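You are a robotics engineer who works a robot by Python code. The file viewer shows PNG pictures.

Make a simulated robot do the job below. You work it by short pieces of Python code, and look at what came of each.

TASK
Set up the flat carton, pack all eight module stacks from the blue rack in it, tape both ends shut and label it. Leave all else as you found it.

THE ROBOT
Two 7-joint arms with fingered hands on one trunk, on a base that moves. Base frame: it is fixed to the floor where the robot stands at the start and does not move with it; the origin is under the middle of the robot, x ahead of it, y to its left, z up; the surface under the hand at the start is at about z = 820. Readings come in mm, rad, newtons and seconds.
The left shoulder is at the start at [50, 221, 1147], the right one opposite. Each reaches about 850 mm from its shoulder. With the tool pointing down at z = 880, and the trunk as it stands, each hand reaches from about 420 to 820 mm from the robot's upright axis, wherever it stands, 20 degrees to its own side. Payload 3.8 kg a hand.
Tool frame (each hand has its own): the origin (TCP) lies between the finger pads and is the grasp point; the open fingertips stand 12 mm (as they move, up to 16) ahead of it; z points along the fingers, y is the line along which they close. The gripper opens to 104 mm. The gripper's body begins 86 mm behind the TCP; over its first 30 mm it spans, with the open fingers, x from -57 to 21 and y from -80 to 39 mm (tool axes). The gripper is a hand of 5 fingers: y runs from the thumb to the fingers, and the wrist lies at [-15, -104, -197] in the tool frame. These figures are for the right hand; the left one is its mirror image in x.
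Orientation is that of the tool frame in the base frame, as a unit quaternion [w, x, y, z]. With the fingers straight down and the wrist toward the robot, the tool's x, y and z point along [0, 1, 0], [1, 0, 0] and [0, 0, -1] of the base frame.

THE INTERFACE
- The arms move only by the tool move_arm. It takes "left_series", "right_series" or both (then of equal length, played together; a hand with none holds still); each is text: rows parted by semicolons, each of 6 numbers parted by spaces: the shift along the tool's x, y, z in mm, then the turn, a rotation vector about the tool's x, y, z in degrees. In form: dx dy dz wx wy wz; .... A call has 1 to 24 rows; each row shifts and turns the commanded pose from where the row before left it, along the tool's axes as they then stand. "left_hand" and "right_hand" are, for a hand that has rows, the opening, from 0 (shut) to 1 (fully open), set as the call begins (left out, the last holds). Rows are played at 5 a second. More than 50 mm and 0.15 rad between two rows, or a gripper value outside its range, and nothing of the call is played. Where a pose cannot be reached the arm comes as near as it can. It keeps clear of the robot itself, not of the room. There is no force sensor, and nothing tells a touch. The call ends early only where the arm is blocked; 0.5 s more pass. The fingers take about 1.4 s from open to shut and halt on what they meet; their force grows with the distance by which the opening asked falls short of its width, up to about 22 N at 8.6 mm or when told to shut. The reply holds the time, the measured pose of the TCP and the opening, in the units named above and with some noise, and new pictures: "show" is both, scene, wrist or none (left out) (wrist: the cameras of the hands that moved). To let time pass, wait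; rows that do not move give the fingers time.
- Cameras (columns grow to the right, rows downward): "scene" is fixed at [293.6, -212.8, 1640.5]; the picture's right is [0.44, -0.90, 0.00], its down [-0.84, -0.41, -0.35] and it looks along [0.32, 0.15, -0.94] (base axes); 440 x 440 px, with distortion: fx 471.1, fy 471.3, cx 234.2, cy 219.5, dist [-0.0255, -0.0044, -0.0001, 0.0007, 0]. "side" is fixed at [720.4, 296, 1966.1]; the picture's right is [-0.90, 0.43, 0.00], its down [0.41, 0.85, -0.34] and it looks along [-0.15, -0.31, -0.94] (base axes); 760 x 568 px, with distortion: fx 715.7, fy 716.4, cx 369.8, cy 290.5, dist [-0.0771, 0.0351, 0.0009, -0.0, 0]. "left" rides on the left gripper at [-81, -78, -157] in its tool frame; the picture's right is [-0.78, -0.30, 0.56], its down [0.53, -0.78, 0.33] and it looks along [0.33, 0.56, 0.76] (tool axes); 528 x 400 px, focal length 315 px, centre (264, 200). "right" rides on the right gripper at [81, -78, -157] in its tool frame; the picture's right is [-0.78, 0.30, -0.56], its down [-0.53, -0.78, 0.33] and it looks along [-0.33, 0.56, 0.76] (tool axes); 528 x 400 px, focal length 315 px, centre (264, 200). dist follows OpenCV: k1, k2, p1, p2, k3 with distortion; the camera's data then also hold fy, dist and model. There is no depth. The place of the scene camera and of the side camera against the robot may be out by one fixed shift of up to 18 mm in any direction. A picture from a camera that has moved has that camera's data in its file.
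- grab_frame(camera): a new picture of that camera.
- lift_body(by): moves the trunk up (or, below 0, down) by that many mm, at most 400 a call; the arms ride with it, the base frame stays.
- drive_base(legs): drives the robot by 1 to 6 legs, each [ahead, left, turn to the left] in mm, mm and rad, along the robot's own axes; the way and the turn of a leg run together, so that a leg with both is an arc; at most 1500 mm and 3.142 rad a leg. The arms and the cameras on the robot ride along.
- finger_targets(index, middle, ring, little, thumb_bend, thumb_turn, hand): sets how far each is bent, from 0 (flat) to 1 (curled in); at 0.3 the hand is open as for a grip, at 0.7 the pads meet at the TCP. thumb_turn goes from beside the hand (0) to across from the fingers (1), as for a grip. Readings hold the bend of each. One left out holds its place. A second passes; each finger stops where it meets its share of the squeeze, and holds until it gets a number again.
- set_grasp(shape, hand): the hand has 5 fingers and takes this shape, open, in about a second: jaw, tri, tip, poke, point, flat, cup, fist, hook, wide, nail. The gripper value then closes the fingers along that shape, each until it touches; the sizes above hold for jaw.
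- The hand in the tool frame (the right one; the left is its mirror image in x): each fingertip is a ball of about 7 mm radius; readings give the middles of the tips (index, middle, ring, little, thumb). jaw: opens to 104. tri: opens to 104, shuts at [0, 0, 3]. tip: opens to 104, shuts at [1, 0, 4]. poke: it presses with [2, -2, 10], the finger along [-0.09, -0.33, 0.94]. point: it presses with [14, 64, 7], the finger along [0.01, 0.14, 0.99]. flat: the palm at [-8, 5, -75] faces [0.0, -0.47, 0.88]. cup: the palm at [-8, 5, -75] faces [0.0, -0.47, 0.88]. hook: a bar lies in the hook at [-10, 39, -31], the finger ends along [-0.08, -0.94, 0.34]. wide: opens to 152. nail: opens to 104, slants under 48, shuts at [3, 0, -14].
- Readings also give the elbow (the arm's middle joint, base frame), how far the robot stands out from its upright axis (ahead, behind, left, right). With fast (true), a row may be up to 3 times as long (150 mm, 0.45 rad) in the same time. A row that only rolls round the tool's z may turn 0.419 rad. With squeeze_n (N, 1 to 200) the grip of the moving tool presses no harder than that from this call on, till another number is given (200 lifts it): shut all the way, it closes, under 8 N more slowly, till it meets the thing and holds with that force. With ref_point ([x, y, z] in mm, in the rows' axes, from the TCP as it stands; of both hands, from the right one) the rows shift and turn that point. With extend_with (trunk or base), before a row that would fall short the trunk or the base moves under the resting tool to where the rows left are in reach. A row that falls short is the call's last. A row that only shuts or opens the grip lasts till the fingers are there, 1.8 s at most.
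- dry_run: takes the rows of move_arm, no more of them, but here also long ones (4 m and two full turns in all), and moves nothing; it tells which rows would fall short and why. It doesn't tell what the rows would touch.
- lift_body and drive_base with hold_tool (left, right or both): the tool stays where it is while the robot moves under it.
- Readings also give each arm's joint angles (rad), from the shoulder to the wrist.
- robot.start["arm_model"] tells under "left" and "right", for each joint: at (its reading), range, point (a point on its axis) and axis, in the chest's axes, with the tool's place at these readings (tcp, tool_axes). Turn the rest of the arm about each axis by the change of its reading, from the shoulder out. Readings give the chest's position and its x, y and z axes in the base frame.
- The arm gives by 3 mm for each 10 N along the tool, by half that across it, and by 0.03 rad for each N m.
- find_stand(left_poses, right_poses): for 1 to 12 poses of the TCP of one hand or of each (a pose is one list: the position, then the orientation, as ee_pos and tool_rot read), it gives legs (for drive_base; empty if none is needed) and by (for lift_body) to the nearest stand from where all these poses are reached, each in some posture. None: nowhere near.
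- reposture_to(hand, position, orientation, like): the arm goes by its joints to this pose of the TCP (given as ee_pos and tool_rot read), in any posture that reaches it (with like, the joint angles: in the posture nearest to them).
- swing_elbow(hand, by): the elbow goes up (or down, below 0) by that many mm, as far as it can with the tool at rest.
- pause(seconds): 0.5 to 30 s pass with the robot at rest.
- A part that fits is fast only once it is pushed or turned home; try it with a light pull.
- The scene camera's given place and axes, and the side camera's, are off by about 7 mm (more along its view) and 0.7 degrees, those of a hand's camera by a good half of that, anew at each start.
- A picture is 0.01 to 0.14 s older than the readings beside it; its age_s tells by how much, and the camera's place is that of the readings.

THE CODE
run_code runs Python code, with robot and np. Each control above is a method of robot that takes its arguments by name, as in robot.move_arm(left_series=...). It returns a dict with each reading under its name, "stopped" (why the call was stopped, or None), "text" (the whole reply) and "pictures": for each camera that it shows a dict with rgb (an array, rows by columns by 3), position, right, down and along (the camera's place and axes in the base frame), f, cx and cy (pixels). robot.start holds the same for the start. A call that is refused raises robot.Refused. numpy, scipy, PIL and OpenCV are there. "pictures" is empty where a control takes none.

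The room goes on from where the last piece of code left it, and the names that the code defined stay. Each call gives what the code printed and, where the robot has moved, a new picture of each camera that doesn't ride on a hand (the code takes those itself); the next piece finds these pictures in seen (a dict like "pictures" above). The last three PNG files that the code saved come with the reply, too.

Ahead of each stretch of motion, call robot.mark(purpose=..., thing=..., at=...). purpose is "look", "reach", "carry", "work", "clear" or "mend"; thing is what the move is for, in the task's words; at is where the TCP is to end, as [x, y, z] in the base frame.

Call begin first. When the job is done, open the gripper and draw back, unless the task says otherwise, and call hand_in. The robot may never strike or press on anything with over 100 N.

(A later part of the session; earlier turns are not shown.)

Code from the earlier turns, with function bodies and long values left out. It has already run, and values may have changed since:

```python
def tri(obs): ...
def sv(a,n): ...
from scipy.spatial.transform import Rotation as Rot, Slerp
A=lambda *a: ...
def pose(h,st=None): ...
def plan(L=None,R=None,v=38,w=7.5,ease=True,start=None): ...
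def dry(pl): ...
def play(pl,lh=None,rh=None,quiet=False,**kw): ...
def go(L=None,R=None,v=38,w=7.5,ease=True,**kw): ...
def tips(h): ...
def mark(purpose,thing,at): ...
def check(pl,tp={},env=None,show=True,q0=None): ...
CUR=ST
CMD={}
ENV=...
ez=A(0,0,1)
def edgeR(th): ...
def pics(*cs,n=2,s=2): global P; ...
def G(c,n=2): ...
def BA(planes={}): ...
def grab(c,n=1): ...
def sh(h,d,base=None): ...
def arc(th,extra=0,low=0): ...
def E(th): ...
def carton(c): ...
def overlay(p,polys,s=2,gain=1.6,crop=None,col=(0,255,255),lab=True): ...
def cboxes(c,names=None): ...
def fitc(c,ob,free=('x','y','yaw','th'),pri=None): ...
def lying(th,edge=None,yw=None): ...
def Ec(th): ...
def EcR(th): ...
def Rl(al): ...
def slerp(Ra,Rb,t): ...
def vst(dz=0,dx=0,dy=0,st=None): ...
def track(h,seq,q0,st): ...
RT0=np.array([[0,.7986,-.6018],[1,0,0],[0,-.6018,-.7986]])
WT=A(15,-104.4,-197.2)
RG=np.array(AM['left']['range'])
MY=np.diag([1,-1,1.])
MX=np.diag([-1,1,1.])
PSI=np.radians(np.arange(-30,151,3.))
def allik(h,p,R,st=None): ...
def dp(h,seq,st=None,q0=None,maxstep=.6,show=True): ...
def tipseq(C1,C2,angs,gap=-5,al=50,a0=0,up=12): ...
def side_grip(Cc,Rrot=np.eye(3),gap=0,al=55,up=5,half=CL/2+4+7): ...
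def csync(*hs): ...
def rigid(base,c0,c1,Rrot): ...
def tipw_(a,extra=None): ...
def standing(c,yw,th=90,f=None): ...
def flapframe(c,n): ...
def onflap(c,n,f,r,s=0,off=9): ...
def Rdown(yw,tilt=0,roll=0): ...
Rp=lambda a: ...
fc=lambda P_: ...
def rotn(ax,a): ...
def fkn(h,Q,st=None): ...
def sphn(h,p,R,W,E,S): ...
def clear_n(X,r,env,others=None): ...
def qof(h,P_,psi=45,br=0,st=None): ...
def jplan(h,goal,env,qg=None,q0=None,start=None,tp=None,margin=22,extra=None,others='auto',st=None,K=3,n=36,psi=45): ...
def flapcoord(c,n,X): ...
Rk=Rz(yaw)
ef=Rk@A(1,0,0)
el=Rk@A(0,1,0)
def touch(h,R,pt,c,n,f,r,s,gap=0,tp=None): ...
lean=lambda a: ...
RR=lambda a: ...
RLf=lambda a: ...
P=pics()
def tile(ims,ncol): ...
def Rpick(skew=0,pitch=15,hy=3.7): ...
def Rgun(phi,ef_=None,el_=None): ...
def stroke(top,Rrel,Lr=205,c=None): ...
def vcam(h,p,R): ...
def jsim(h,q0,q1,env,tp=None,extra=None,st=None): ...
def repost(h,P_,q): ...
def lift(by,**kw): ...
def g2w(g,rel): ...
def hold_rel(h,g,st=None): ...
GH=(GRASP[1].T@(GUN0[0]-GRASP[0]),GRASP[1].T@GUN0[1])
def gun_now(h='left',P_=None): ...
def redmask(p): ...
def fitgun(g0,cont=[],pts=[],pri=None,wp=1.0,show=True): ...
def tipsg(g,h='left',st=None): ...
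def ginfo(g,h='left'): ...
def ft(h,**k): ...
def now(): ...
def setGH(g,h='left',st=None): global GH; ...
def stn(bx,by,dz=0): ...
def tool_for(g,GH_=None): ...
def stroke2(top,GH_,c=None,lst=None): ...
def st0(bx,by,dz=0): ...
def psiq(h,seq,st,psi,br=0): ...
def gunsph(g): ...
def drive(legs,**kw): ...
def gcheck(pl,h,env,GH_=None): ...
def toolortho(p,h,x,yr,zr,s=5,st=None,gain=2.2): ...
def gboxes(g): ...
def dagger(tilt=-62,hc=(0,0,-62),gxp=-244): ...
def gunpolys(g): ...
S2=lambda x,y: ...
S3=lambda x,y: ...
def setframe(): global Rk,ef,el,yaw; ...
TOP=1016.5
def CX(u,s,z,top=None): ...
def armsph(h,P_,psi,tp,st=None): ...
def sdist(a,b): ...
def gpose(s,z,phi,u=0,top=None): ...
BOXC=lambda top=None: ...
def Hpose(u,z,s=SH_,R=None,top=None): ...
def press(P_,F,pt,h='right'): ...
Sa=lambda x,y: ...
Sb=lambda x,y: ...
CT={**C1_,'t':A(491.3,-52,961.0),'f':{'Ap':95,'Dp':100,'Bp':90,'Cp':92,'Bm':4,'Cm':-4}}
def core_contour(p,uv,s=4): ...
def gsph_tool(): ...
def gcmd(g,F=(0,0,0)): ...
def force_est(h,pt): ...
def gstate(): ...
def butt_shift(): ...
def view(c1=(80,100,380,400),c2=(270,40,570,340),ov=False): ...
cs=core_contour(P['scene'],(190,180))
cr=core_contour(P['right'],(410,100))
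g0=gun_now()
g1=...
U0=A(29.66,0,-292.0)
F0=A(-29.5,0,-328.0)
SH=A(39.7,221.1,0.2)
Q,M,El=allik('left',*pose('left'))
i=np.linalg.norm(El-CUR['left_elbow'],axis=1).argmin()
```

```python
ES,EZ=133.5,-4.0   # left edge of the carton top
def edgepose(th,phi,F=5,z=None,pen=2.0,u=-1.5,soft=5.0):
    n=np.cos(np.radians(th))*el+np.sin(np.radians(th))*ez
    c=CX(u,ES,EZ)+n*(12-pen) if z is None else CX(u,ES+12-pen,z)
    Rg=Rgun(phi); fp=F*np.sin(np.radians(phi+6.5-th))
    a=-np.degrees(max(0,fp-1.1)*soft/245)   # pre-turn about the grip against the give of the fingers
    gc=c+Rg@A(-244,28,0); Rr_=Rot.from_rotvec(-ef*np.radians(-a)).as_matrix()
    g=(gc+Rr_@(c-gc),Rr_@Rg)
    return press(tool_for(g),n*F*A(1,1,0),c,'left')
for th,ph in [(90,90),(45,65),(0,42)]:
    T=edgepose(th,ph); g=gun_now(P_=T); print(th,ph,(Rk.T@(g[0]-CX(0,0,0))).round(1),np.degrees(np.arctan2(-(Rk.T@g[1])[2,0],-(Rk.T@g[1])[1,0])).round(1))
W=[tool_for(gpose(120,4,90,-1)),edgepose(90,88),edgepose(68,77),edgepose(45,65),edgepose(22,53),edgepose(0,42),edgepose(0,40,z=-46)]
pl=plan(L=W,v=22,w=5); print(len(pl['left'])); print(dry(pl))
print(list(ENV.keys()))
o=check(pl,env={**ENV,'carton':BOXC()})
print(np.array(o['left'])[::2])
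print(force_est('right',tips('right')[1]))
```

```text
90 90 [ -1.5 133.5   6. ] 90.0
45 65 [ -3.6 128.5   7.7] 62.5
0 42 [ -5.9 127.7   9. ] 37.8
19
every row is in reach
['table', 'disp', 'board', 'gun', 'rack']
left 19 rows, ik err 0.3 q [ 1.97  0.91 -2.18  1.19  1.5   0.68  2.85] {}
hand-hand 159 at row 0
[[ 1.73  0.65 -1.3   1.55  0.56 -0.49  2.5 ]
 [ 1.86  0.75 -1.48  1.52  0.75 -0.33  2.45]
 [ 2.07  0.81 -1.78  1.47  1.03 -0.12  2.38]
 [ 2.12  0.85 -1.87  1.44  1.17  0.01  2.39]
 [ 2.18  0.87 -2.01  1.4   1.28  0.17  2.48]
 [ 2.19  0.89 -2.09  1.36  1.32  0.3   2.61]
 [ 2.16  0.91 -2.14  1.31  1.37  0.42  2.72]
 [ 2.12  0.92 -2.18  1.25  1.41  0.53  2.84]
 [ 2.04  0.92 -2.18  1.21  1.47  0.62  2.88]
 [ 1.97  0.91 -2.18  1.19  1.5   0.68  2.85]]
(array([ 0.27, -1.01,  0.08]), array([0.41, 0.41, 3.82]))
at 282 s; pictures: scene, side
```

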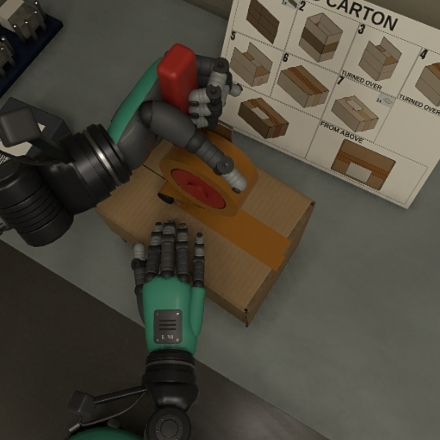

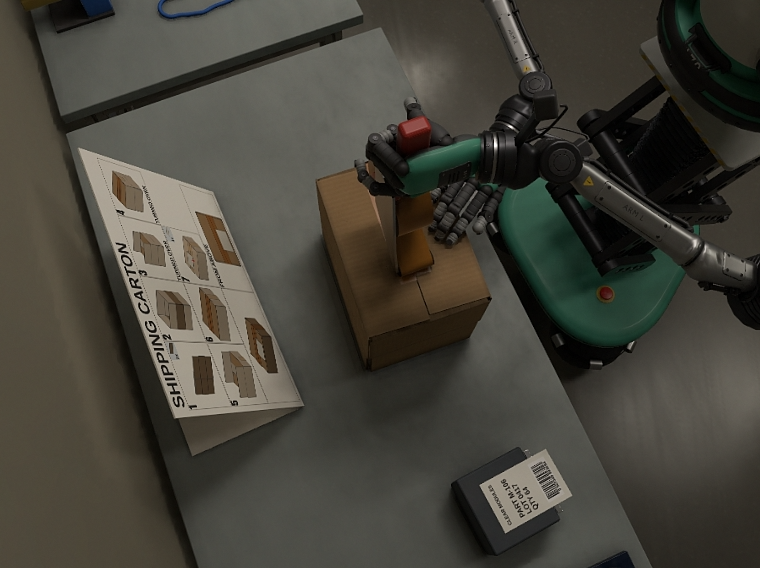

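```python
Rprs=press(pose('right'),A(0,0,9.),tips('right')[1],'right')
mark('work','tape on the carton bottom',edgepose(55,70)[0])
W=[tool_for(gpose(90,4,91,-1)),edgepose(90,88),edgepose(55,70)]
mid=(CMD['right'][0]*.5+Rprs[0]*.5,slerp(CMD['right'][1],Rprs[1],.5) if False else Rot.from_rotvec(.5*Rot.from_matrix(Rprs[1]@CMD['right'][1].T).as_rotvec()).as_matrix()@CMD['right'][1])
go(L=W,R=[mid,Rprs,Rprs],v=20,w=4.5)
gstate(); print(force_est('right',tips('right')[1]))
view((40,60,340,360),(300,130,600,430),ov=True)
```

```text
left t=285.4 pos [ 555.2   78.1 1284.9] err [ 0.87 -0.57  1.7 ] rot err [ 0.05 -0.14 -0.23] w 72.8 bend [0.99, 0.99, 0.98, 0.55, 0.0, 1.0] q [ 2.22  0.86 -2.09  1.38  1.31  0.24  2.53]
right t=285.4 pos [391.1 -47.1 974.8] err [-0.1  -0.95 15.71] rot err [ 0.55 -2.66  0.3 ] w 29.0 bend [0.24, 0.25, 0.27, 0.28, 0.76, 0.29] q [ 1.35  0.63 -1.47  2.03  0.   -0.93  1.33]
roller u,s,z [ -1.4 129.9   8.7] phi 68.2 axis [ 1.   -0.02  0.  ] M(u,s,z) [ 0.04 -0.08 -0.13] Fperp [ 0.  -0.1  0.1]
(array([ 0.32, -1.55,  0.18]), array([0.66, 0.78, 5.66]))
butt [   3.5    6.3 -332.3] right tips [[-69.0, 27.0, -1.0], [-57.0, 16.0, -0.0], [-50.0, -1.0, -0.0], [-51.0, -29.0, 10.0], [-110.0, 27.0, 16.0]]
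at 286 s; pictures: scene, side, v.png
```

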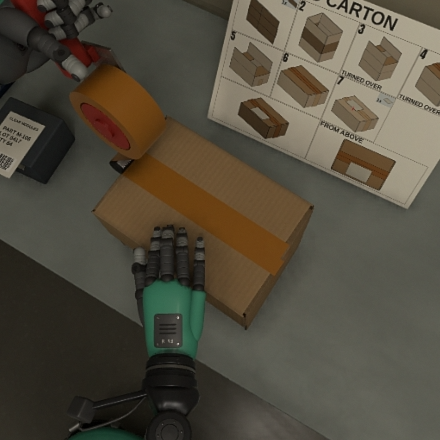

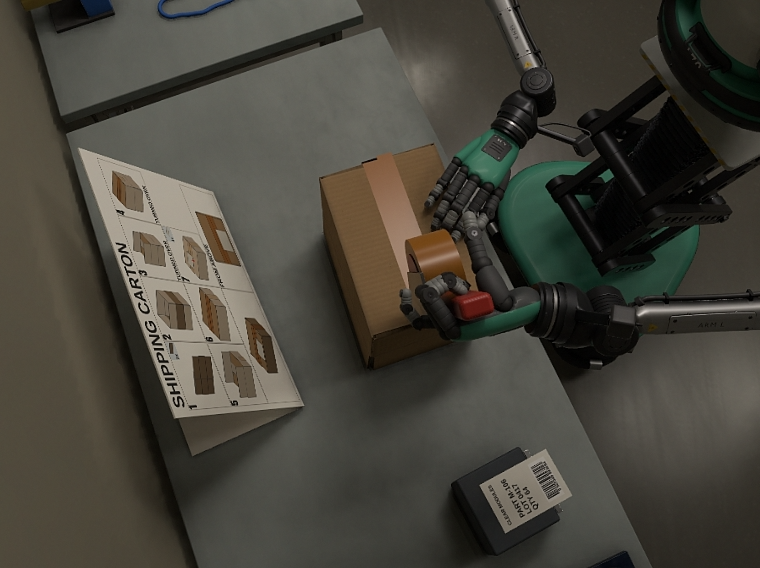

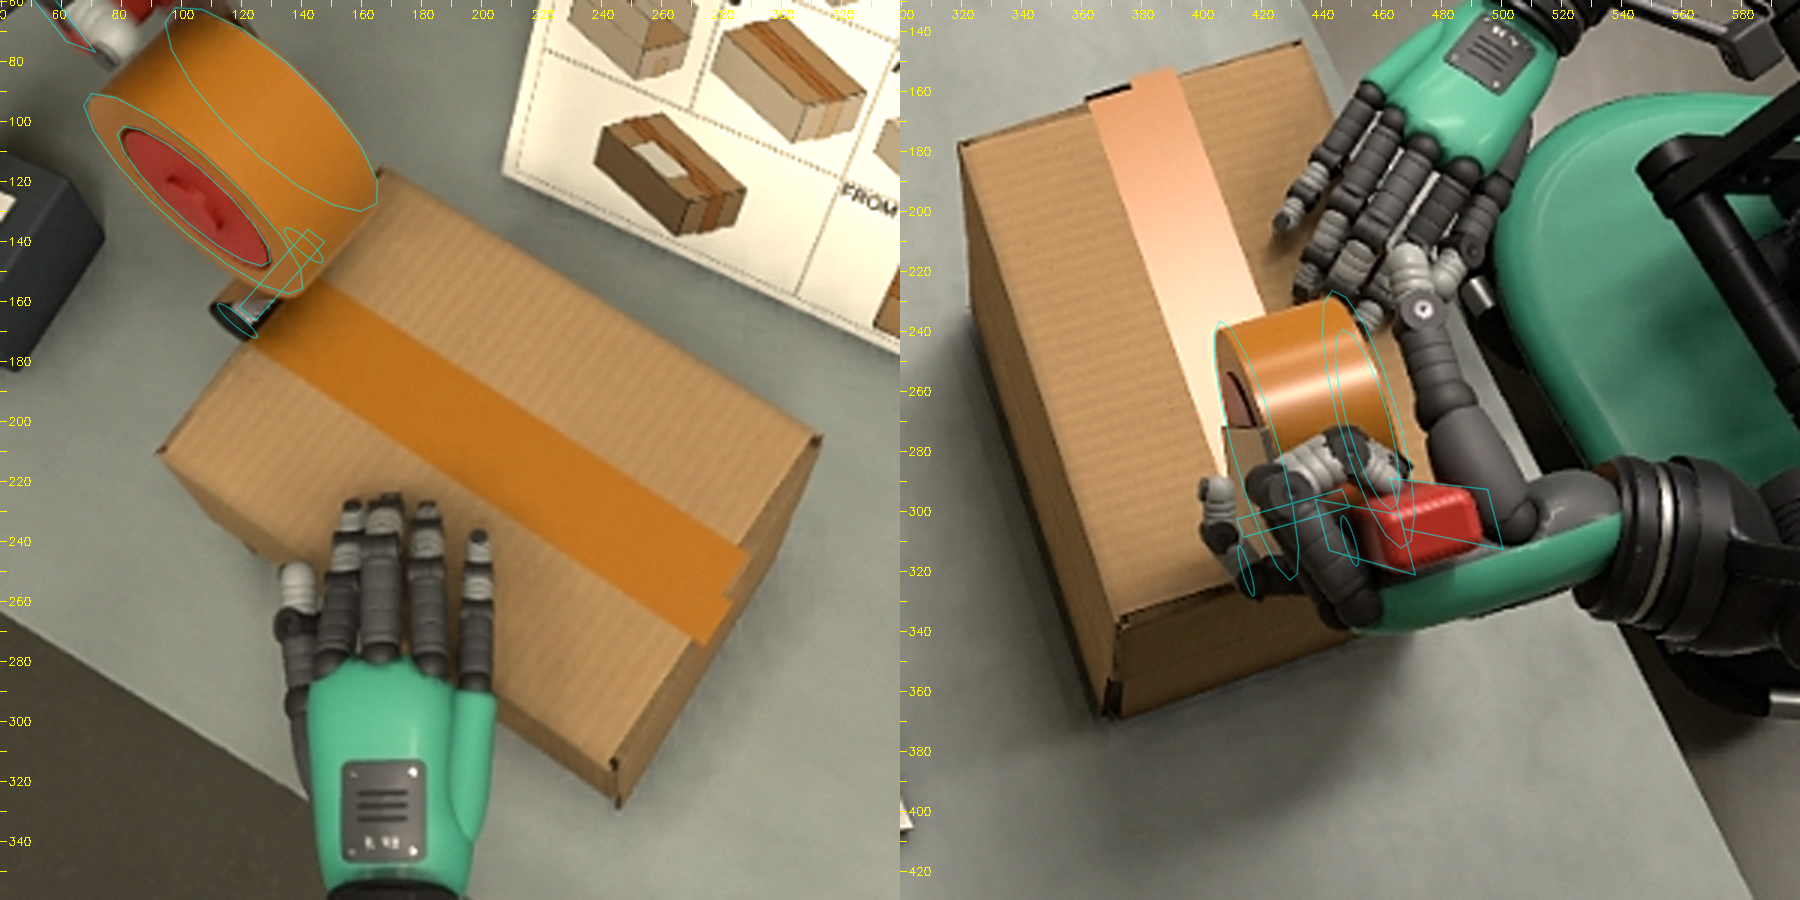

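```python
pics('scene','side','right')
sv(tile([overlay(P['scene'],carton(CT),6,1.8,(70,100,220,250)),overlay(P['scene'],carton(CT),6,1.8,(200,190,350,340)),overlay(P['side'],carton(CT),6,1.8,(350,250,500,400)),overlay(P['side'],carton(CT),6,1.8,(310,120,460,270))],2),'v.png')
sv(overlay(P['right'],gunpolys(gun_now()),3,1.6),'w.png'); print(CT)
```

```text
{'R': array([[ 0.  ,  0.14, -0.99],
       [-0.  ,  0.99,  0.14],
       [ 1.  ,  0.  ,  0.  ]]), 't': array([495.75, -52.65, 961.  ]), 'th': np.float64(91.5873228654325), 'f': {'Ap': 95, 'Dp': 100, 'Bp': 90, 'Cp': 92, 'Bm': 1, 'Cm': -1}}
at 286 s; pictures: right.png, v.png, w.png
```

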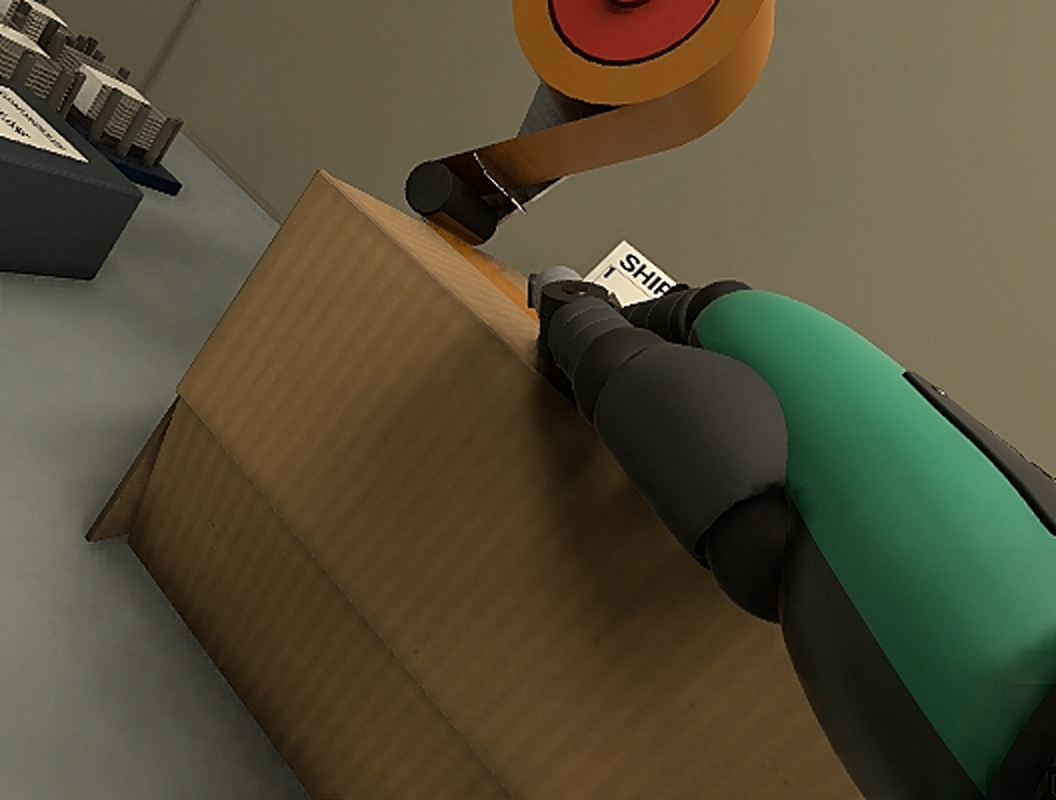

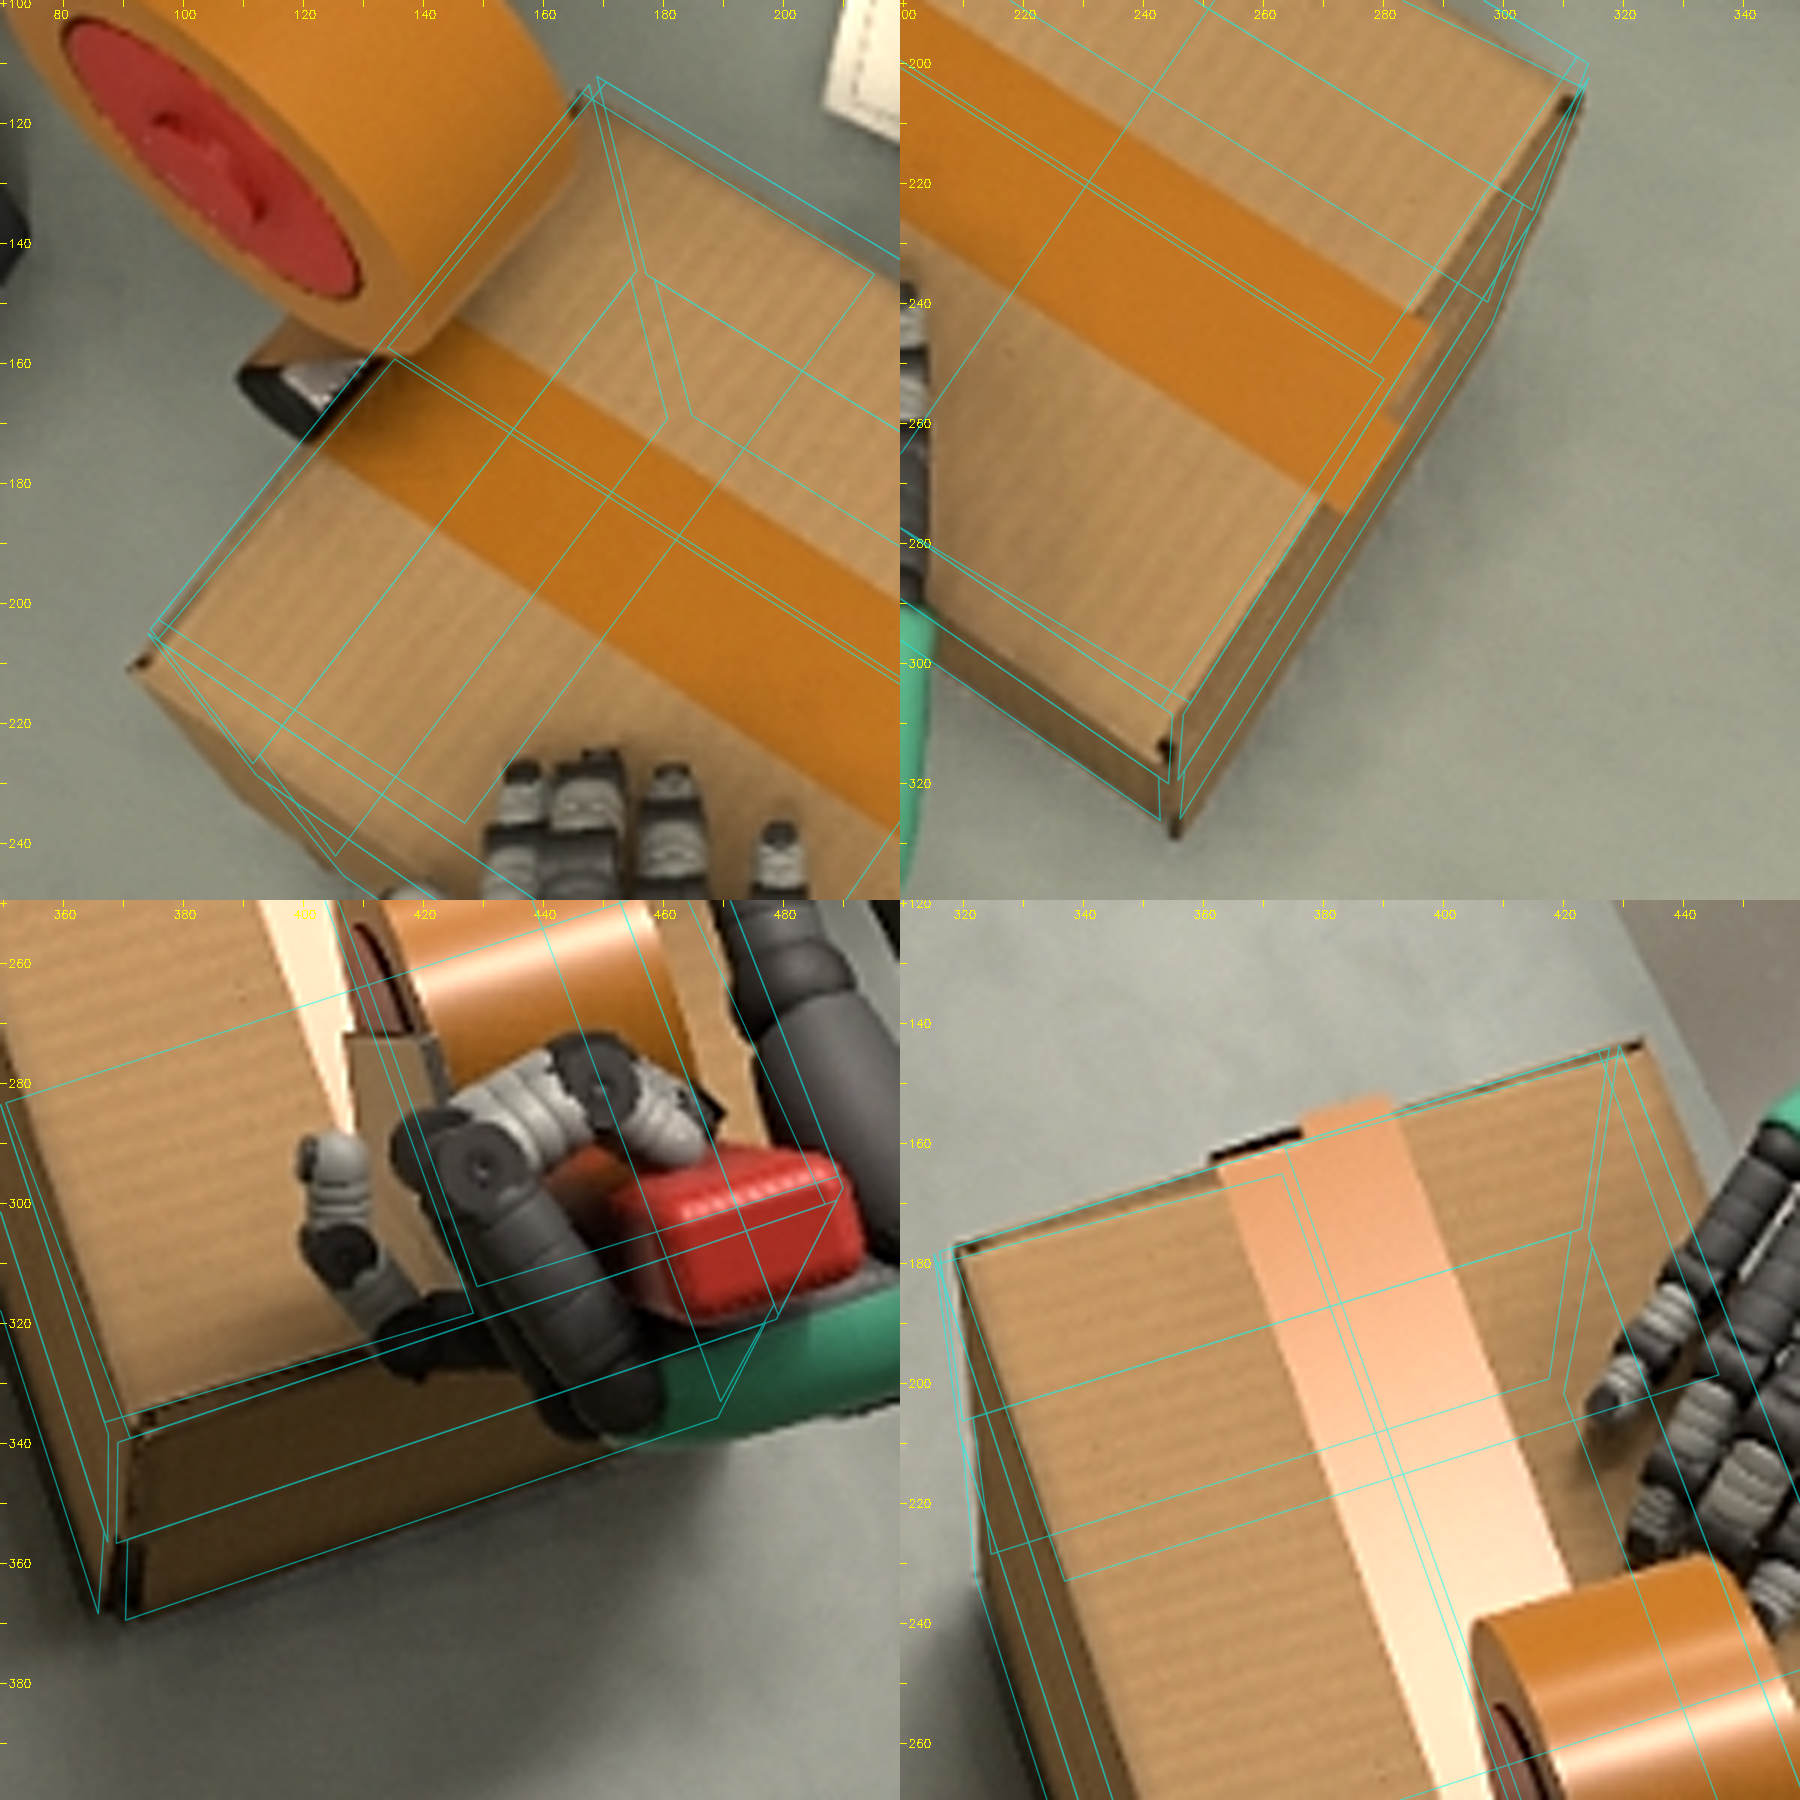

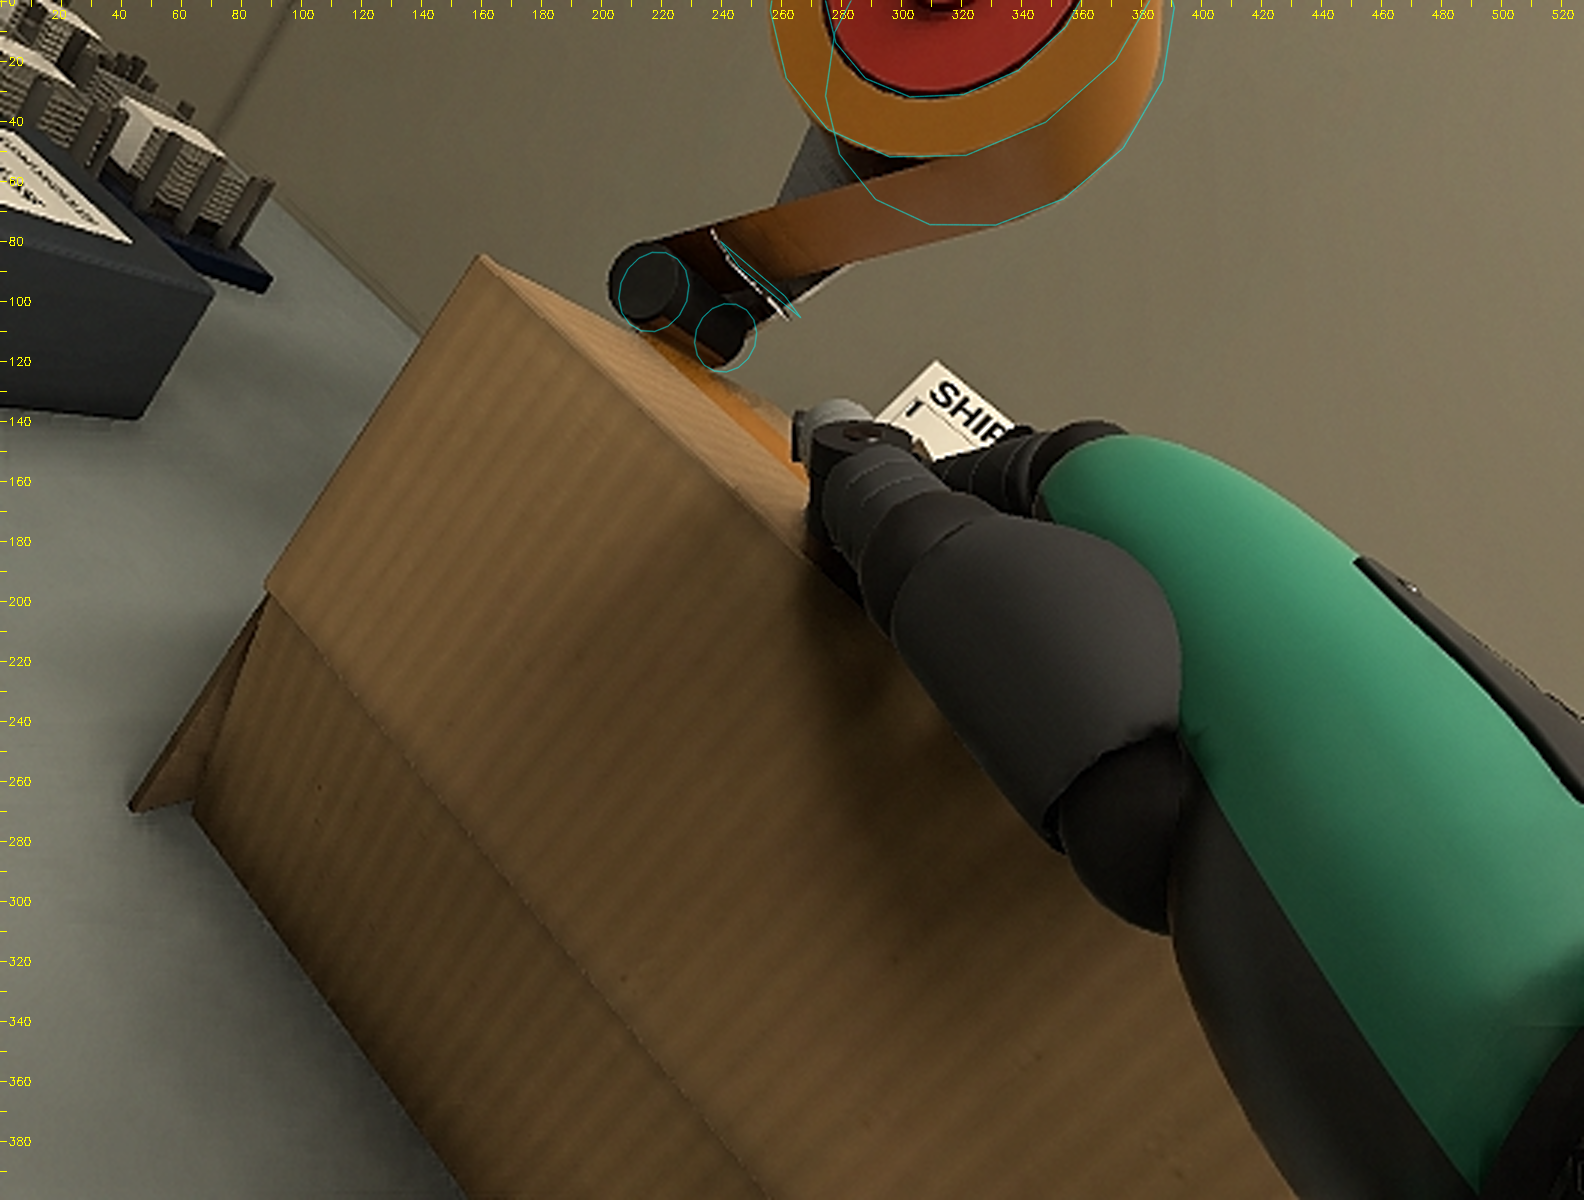

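```python
def fitTop(ob,c=None,free=('x','y','yaw','th')):
    global CT
    CT=fitc(c or CT,ob,free); setframe()
S_,D_=P['scene'],P['side']
fitTop([(S_,'B',2,91.5,210.5),(S_,'B',3,243.5,315),(S_,'C',2,312,206.5),(S_,'C',3,166,115.5),(D_,'C',3,372.5,337),(D_,'C',2,319.5,177.5),(D_,'B',3,432.5,143.3)])
cs=core_contour(P['scene'],(100,118)); 
g1=fitgun(gun_now(),[(P['scene'],cs)],[(P['scene'],A(0,0,27),116.3,167),(P['right'],A(0,0,27),213.5,93.3),(P['right'],A(0,0,-25),237.5,109),(P['right'],A(-13.4,25.1,26),236.5,77),(P['right'],A(-13.4,25.1,-24),262,105.5),(P['right'],A(-106.7,58.3,24),313,-11)][:5],wp=1.)
print(Rk.T@(g1[0]-CX(0,0,0)))
Xr,e=tri([(P['scene'],116.3,167),(P['right'],213.5,93.3)]); print(Rk.T@(Xr-CX(0,0,0)),e)
Xr,e=tri([(P['scene'],91.5,210.5),(P['right'],160.5,85)]); print(Rk.T@(Xr-CX(0,0,0)),e)
gstate()
```

```text
fit rms 0.96 t [488.14 -52.94 961.  ] th 92.1 {'x': -7.6, 'y': -0.3, 'yaw': 0.1, 'th': 0.5}
yaw -8.2 [488.14 -52.94 961.  ] {'Ap': 95, 'Dp': 100, 'Bp': 90, 'Cp': 92, 'Bm': 1, 'Cm': -1} 92.1
gun fit cost 12.69 roller [ 512.7   80.9 1024.3] turn (gun axes) [ 0.7 -1.  -2.9]
[  5.13 135.99   7.76]
[-22.69 134.07   8.87] [0.6250817284581011, 0.6250817284581482]
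[-91.82 125.9   -4.66] [0.2221276458897171, 0.22212764588976025]
roller u,s,z [  6.2 131.2   8.7] phi 68.2 axis [ 1.   -0.02  0.  ] M(u,s,z) [ 0.04 -0.08 -0.13] Fperp [ 0.  -0.1  0.1]
at 286 s; pictures: none, as the robot has not moved
```

```python
setGH(g1); ES=131.5
W=[edgepose(45,62,u=3,pen=4,soft=3),edgepose(22,52,u=3,pen=3,soft=4),edgepose(0,43,u=3,pen=2,soft=4),edgepose(0,42,z=-16,u=3,pen=2,soft=4)]
pl=plan(L=W,v=14,w=4); print(len(pl['left']),dry(pl))
mark('work','tape on the carton bottom',W[-1][0])
play(pl); gstate(); print(force_est('right',tips('right')[1]))
def v3():
    pics('scene','side','right'); gp=gunpolys(gun_now())
    sv(tile([overlay(P['scene'],gp,4,1.8,(20,40,220,240)),overlay(P['side'],gp,4,1.8,(340,240,540,440)),overlay(P['right'],gp,4,1.8,(110,0,310,200))],3),'v.png')
v3()
```

```text
12 every row is in reach
left t=288.6 pos [ 567.4  212.3 1232.7] err [-0.67  2.68  3.92] rot err [-0.41 -0.14  0.03] w 70.9 bend [1.0, 0.99, 0.98, 0.54, 0.08, 1.0] q [ 1.96  0.96 -2.05  1.25  1.49  0.56  2.8 ]
roller u,s,z [ -1.7 128.8  -0.4] phi 38.1 axis [ 1.   -0.02  0.  ] M(u,s,z) [-0.22 -0.11  0.02] Fperp [ 0.2 -0.3  0.8]
(array([ 0.21, -1.53,  0.34]), array([0.39, 1.26, 5.43]))
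at 289 s; pictures: scene, side, scene.png, side.png, right.png
```

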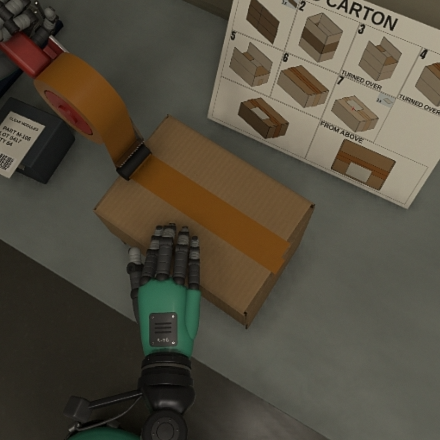

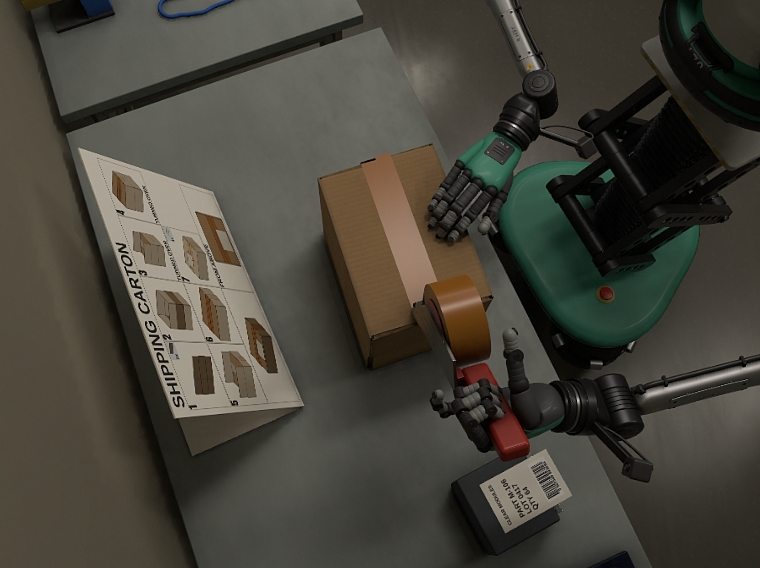

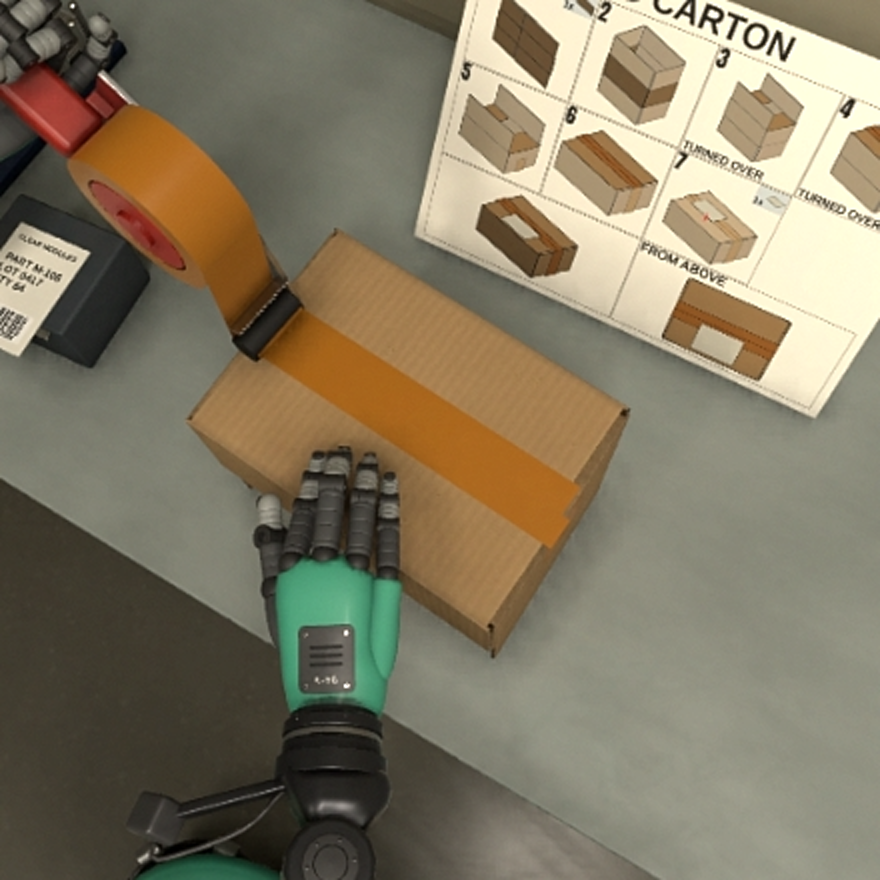

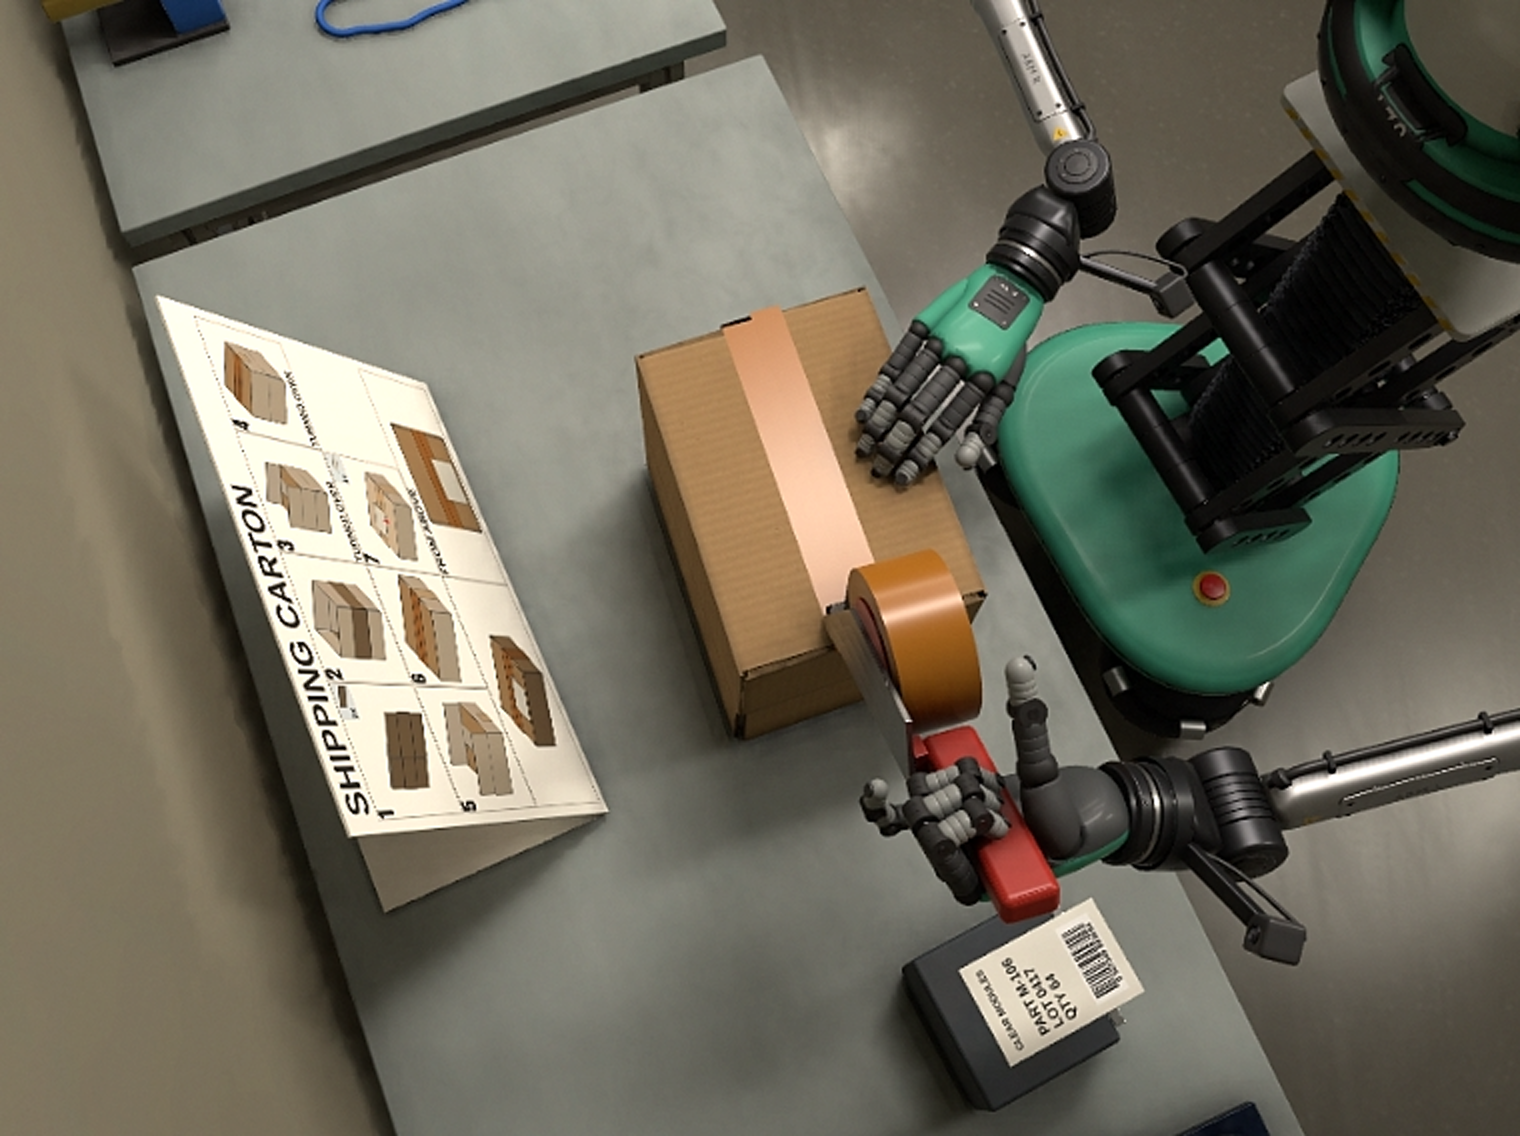

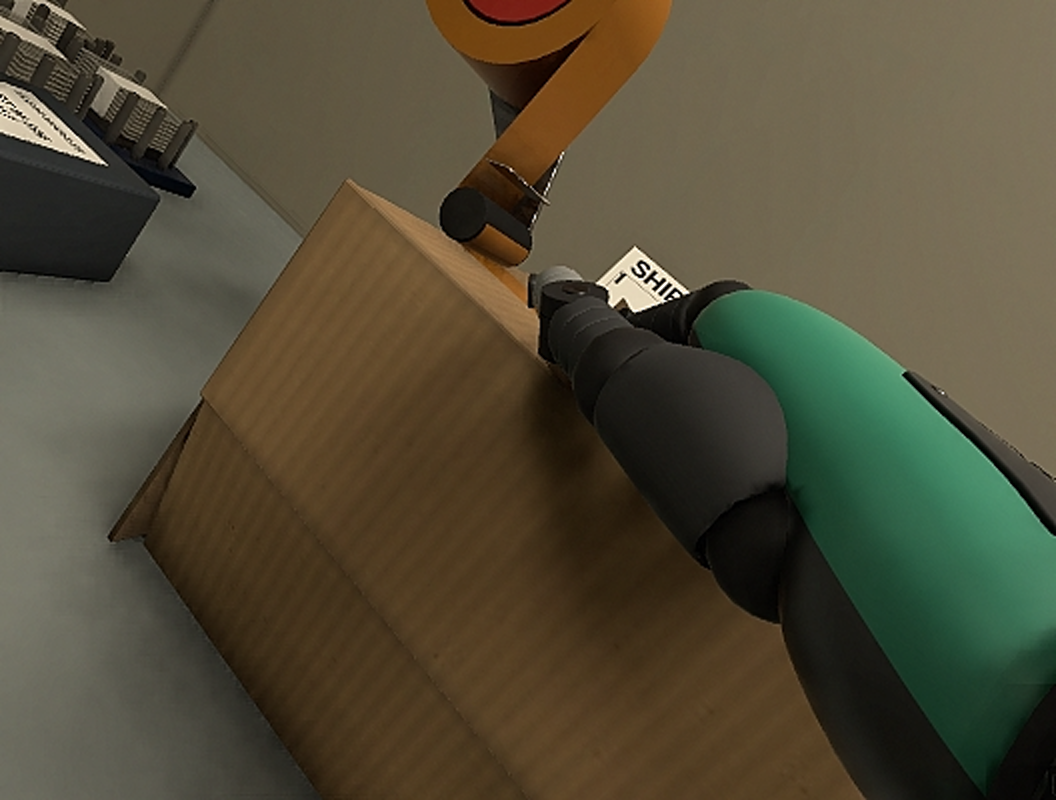

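View /workdir/runs/start0/v.png

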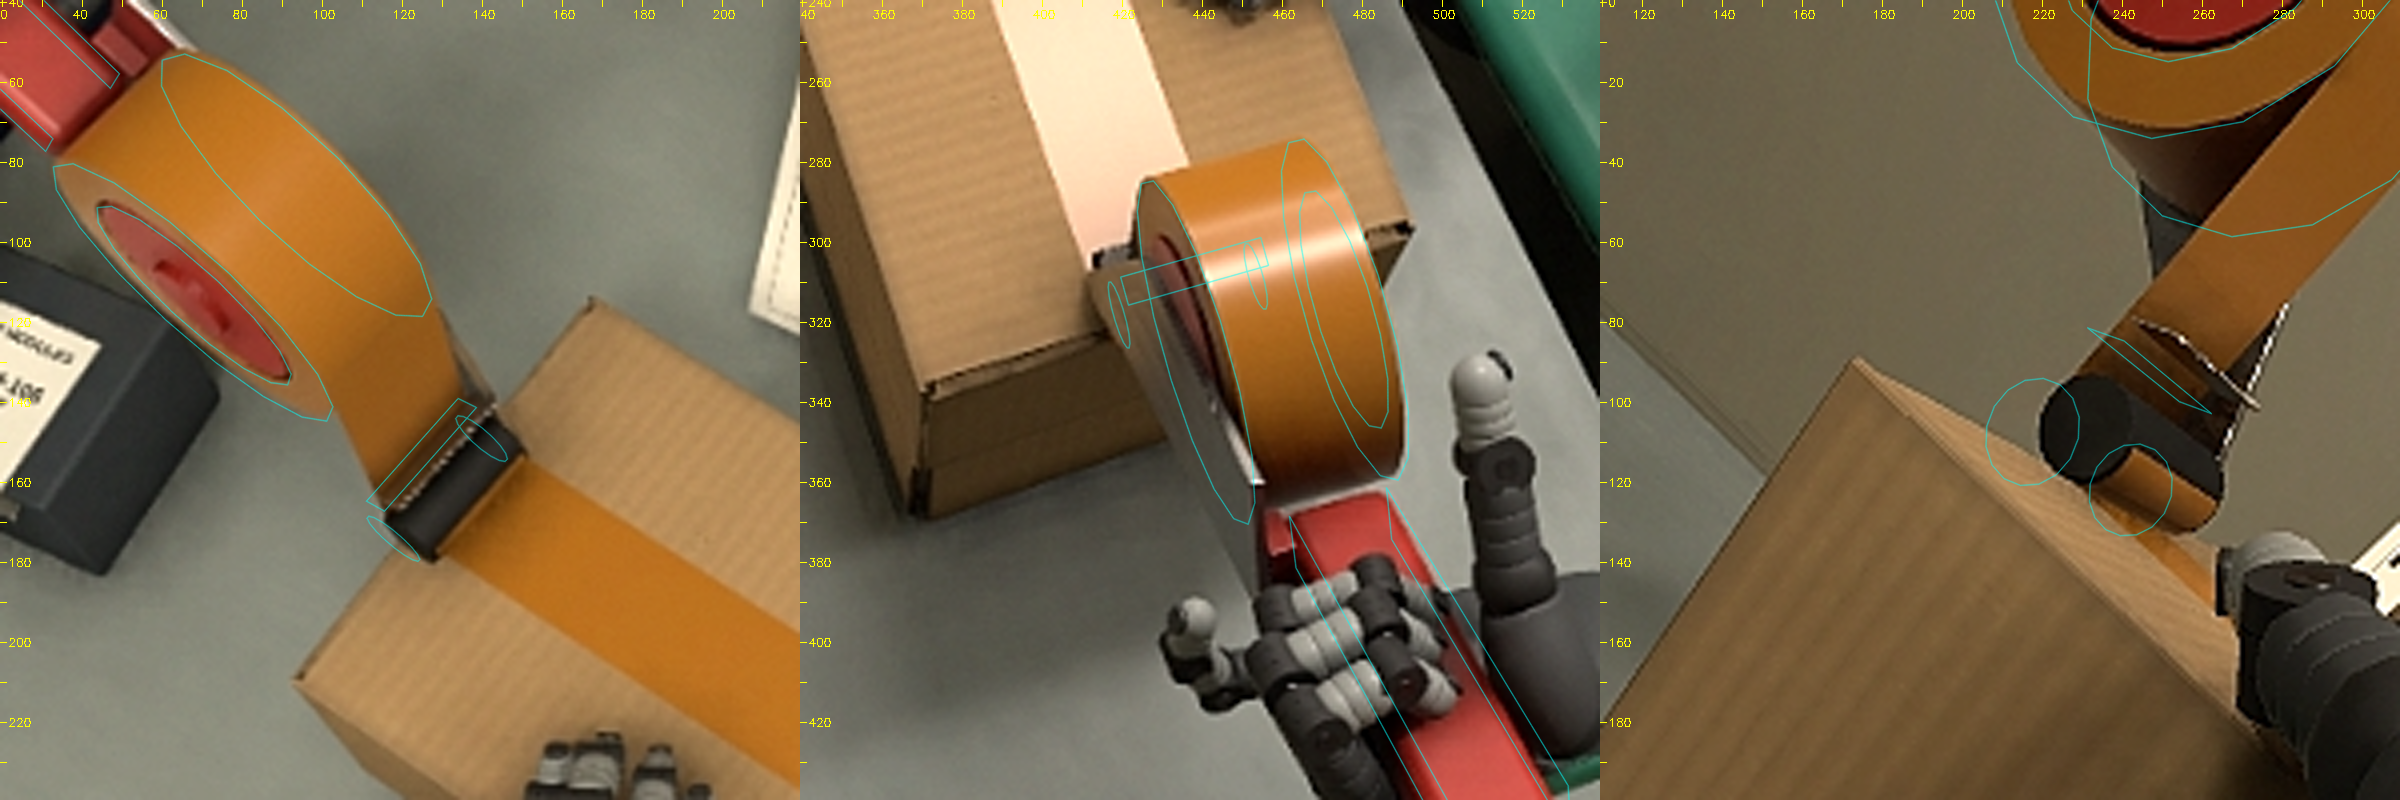

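```python
def gp2(s,z,ph,u=3): return tool_for(gpose(s,z,ph,u))
W=[gp2(139,1,41),gp2(142,-8,41),gp2(138,-16,40),gp2(128,-18,38,u=0)]
pl=plan(L=W,v=9,w=4); print(len(pl['left']),dry(pl))
mark('work','tape on the carton bottom',W[-1][0])
play(pl); gstate(); print(force_est('right',tips('right')[1]))
def v3(c3=(110,0,310,200)):
    global P
    P={c:robot.grab_frame(camera=c)['pictures'][c] for c in ('scene','side','right')}; gp=gunpolys(gun_now())
    sv(tile([overlay(P['scene'],gp,4,1.8,(20,40,220,240)),overlay(P['side'],gp,4,1.8,(340,240,540,440)),overlay(P['right'],gp,4,1.8,c3)],3),'v.png')
v3()
```

```text
6 every row is in reach
left t=290.3 pos [ 566.3  211.7 1218. ] err [-0.57 -1.21  3.33] rot err [-0.83  0.49 -0.09] w 70.7 bend [0.99, 0.99, 0.98, 0.54, 0.11, 1.0] q [ 1.92  0.98 -2.01  1.28  1.54  0.56  2.73]
roller u,s,z [ -2.  123.5 -12.1] phi 37.1 axis [ 1.   -0.   -0.01] M(u,s,z) [-0.52  0.22 -0.05] Fperp [-0.5 -0.8  1. ]
(array([ 0.5 , -1.58, -0.03]), array([1.03, 0.22, 6.08]))
at 290 s; pictures: scene, side
```

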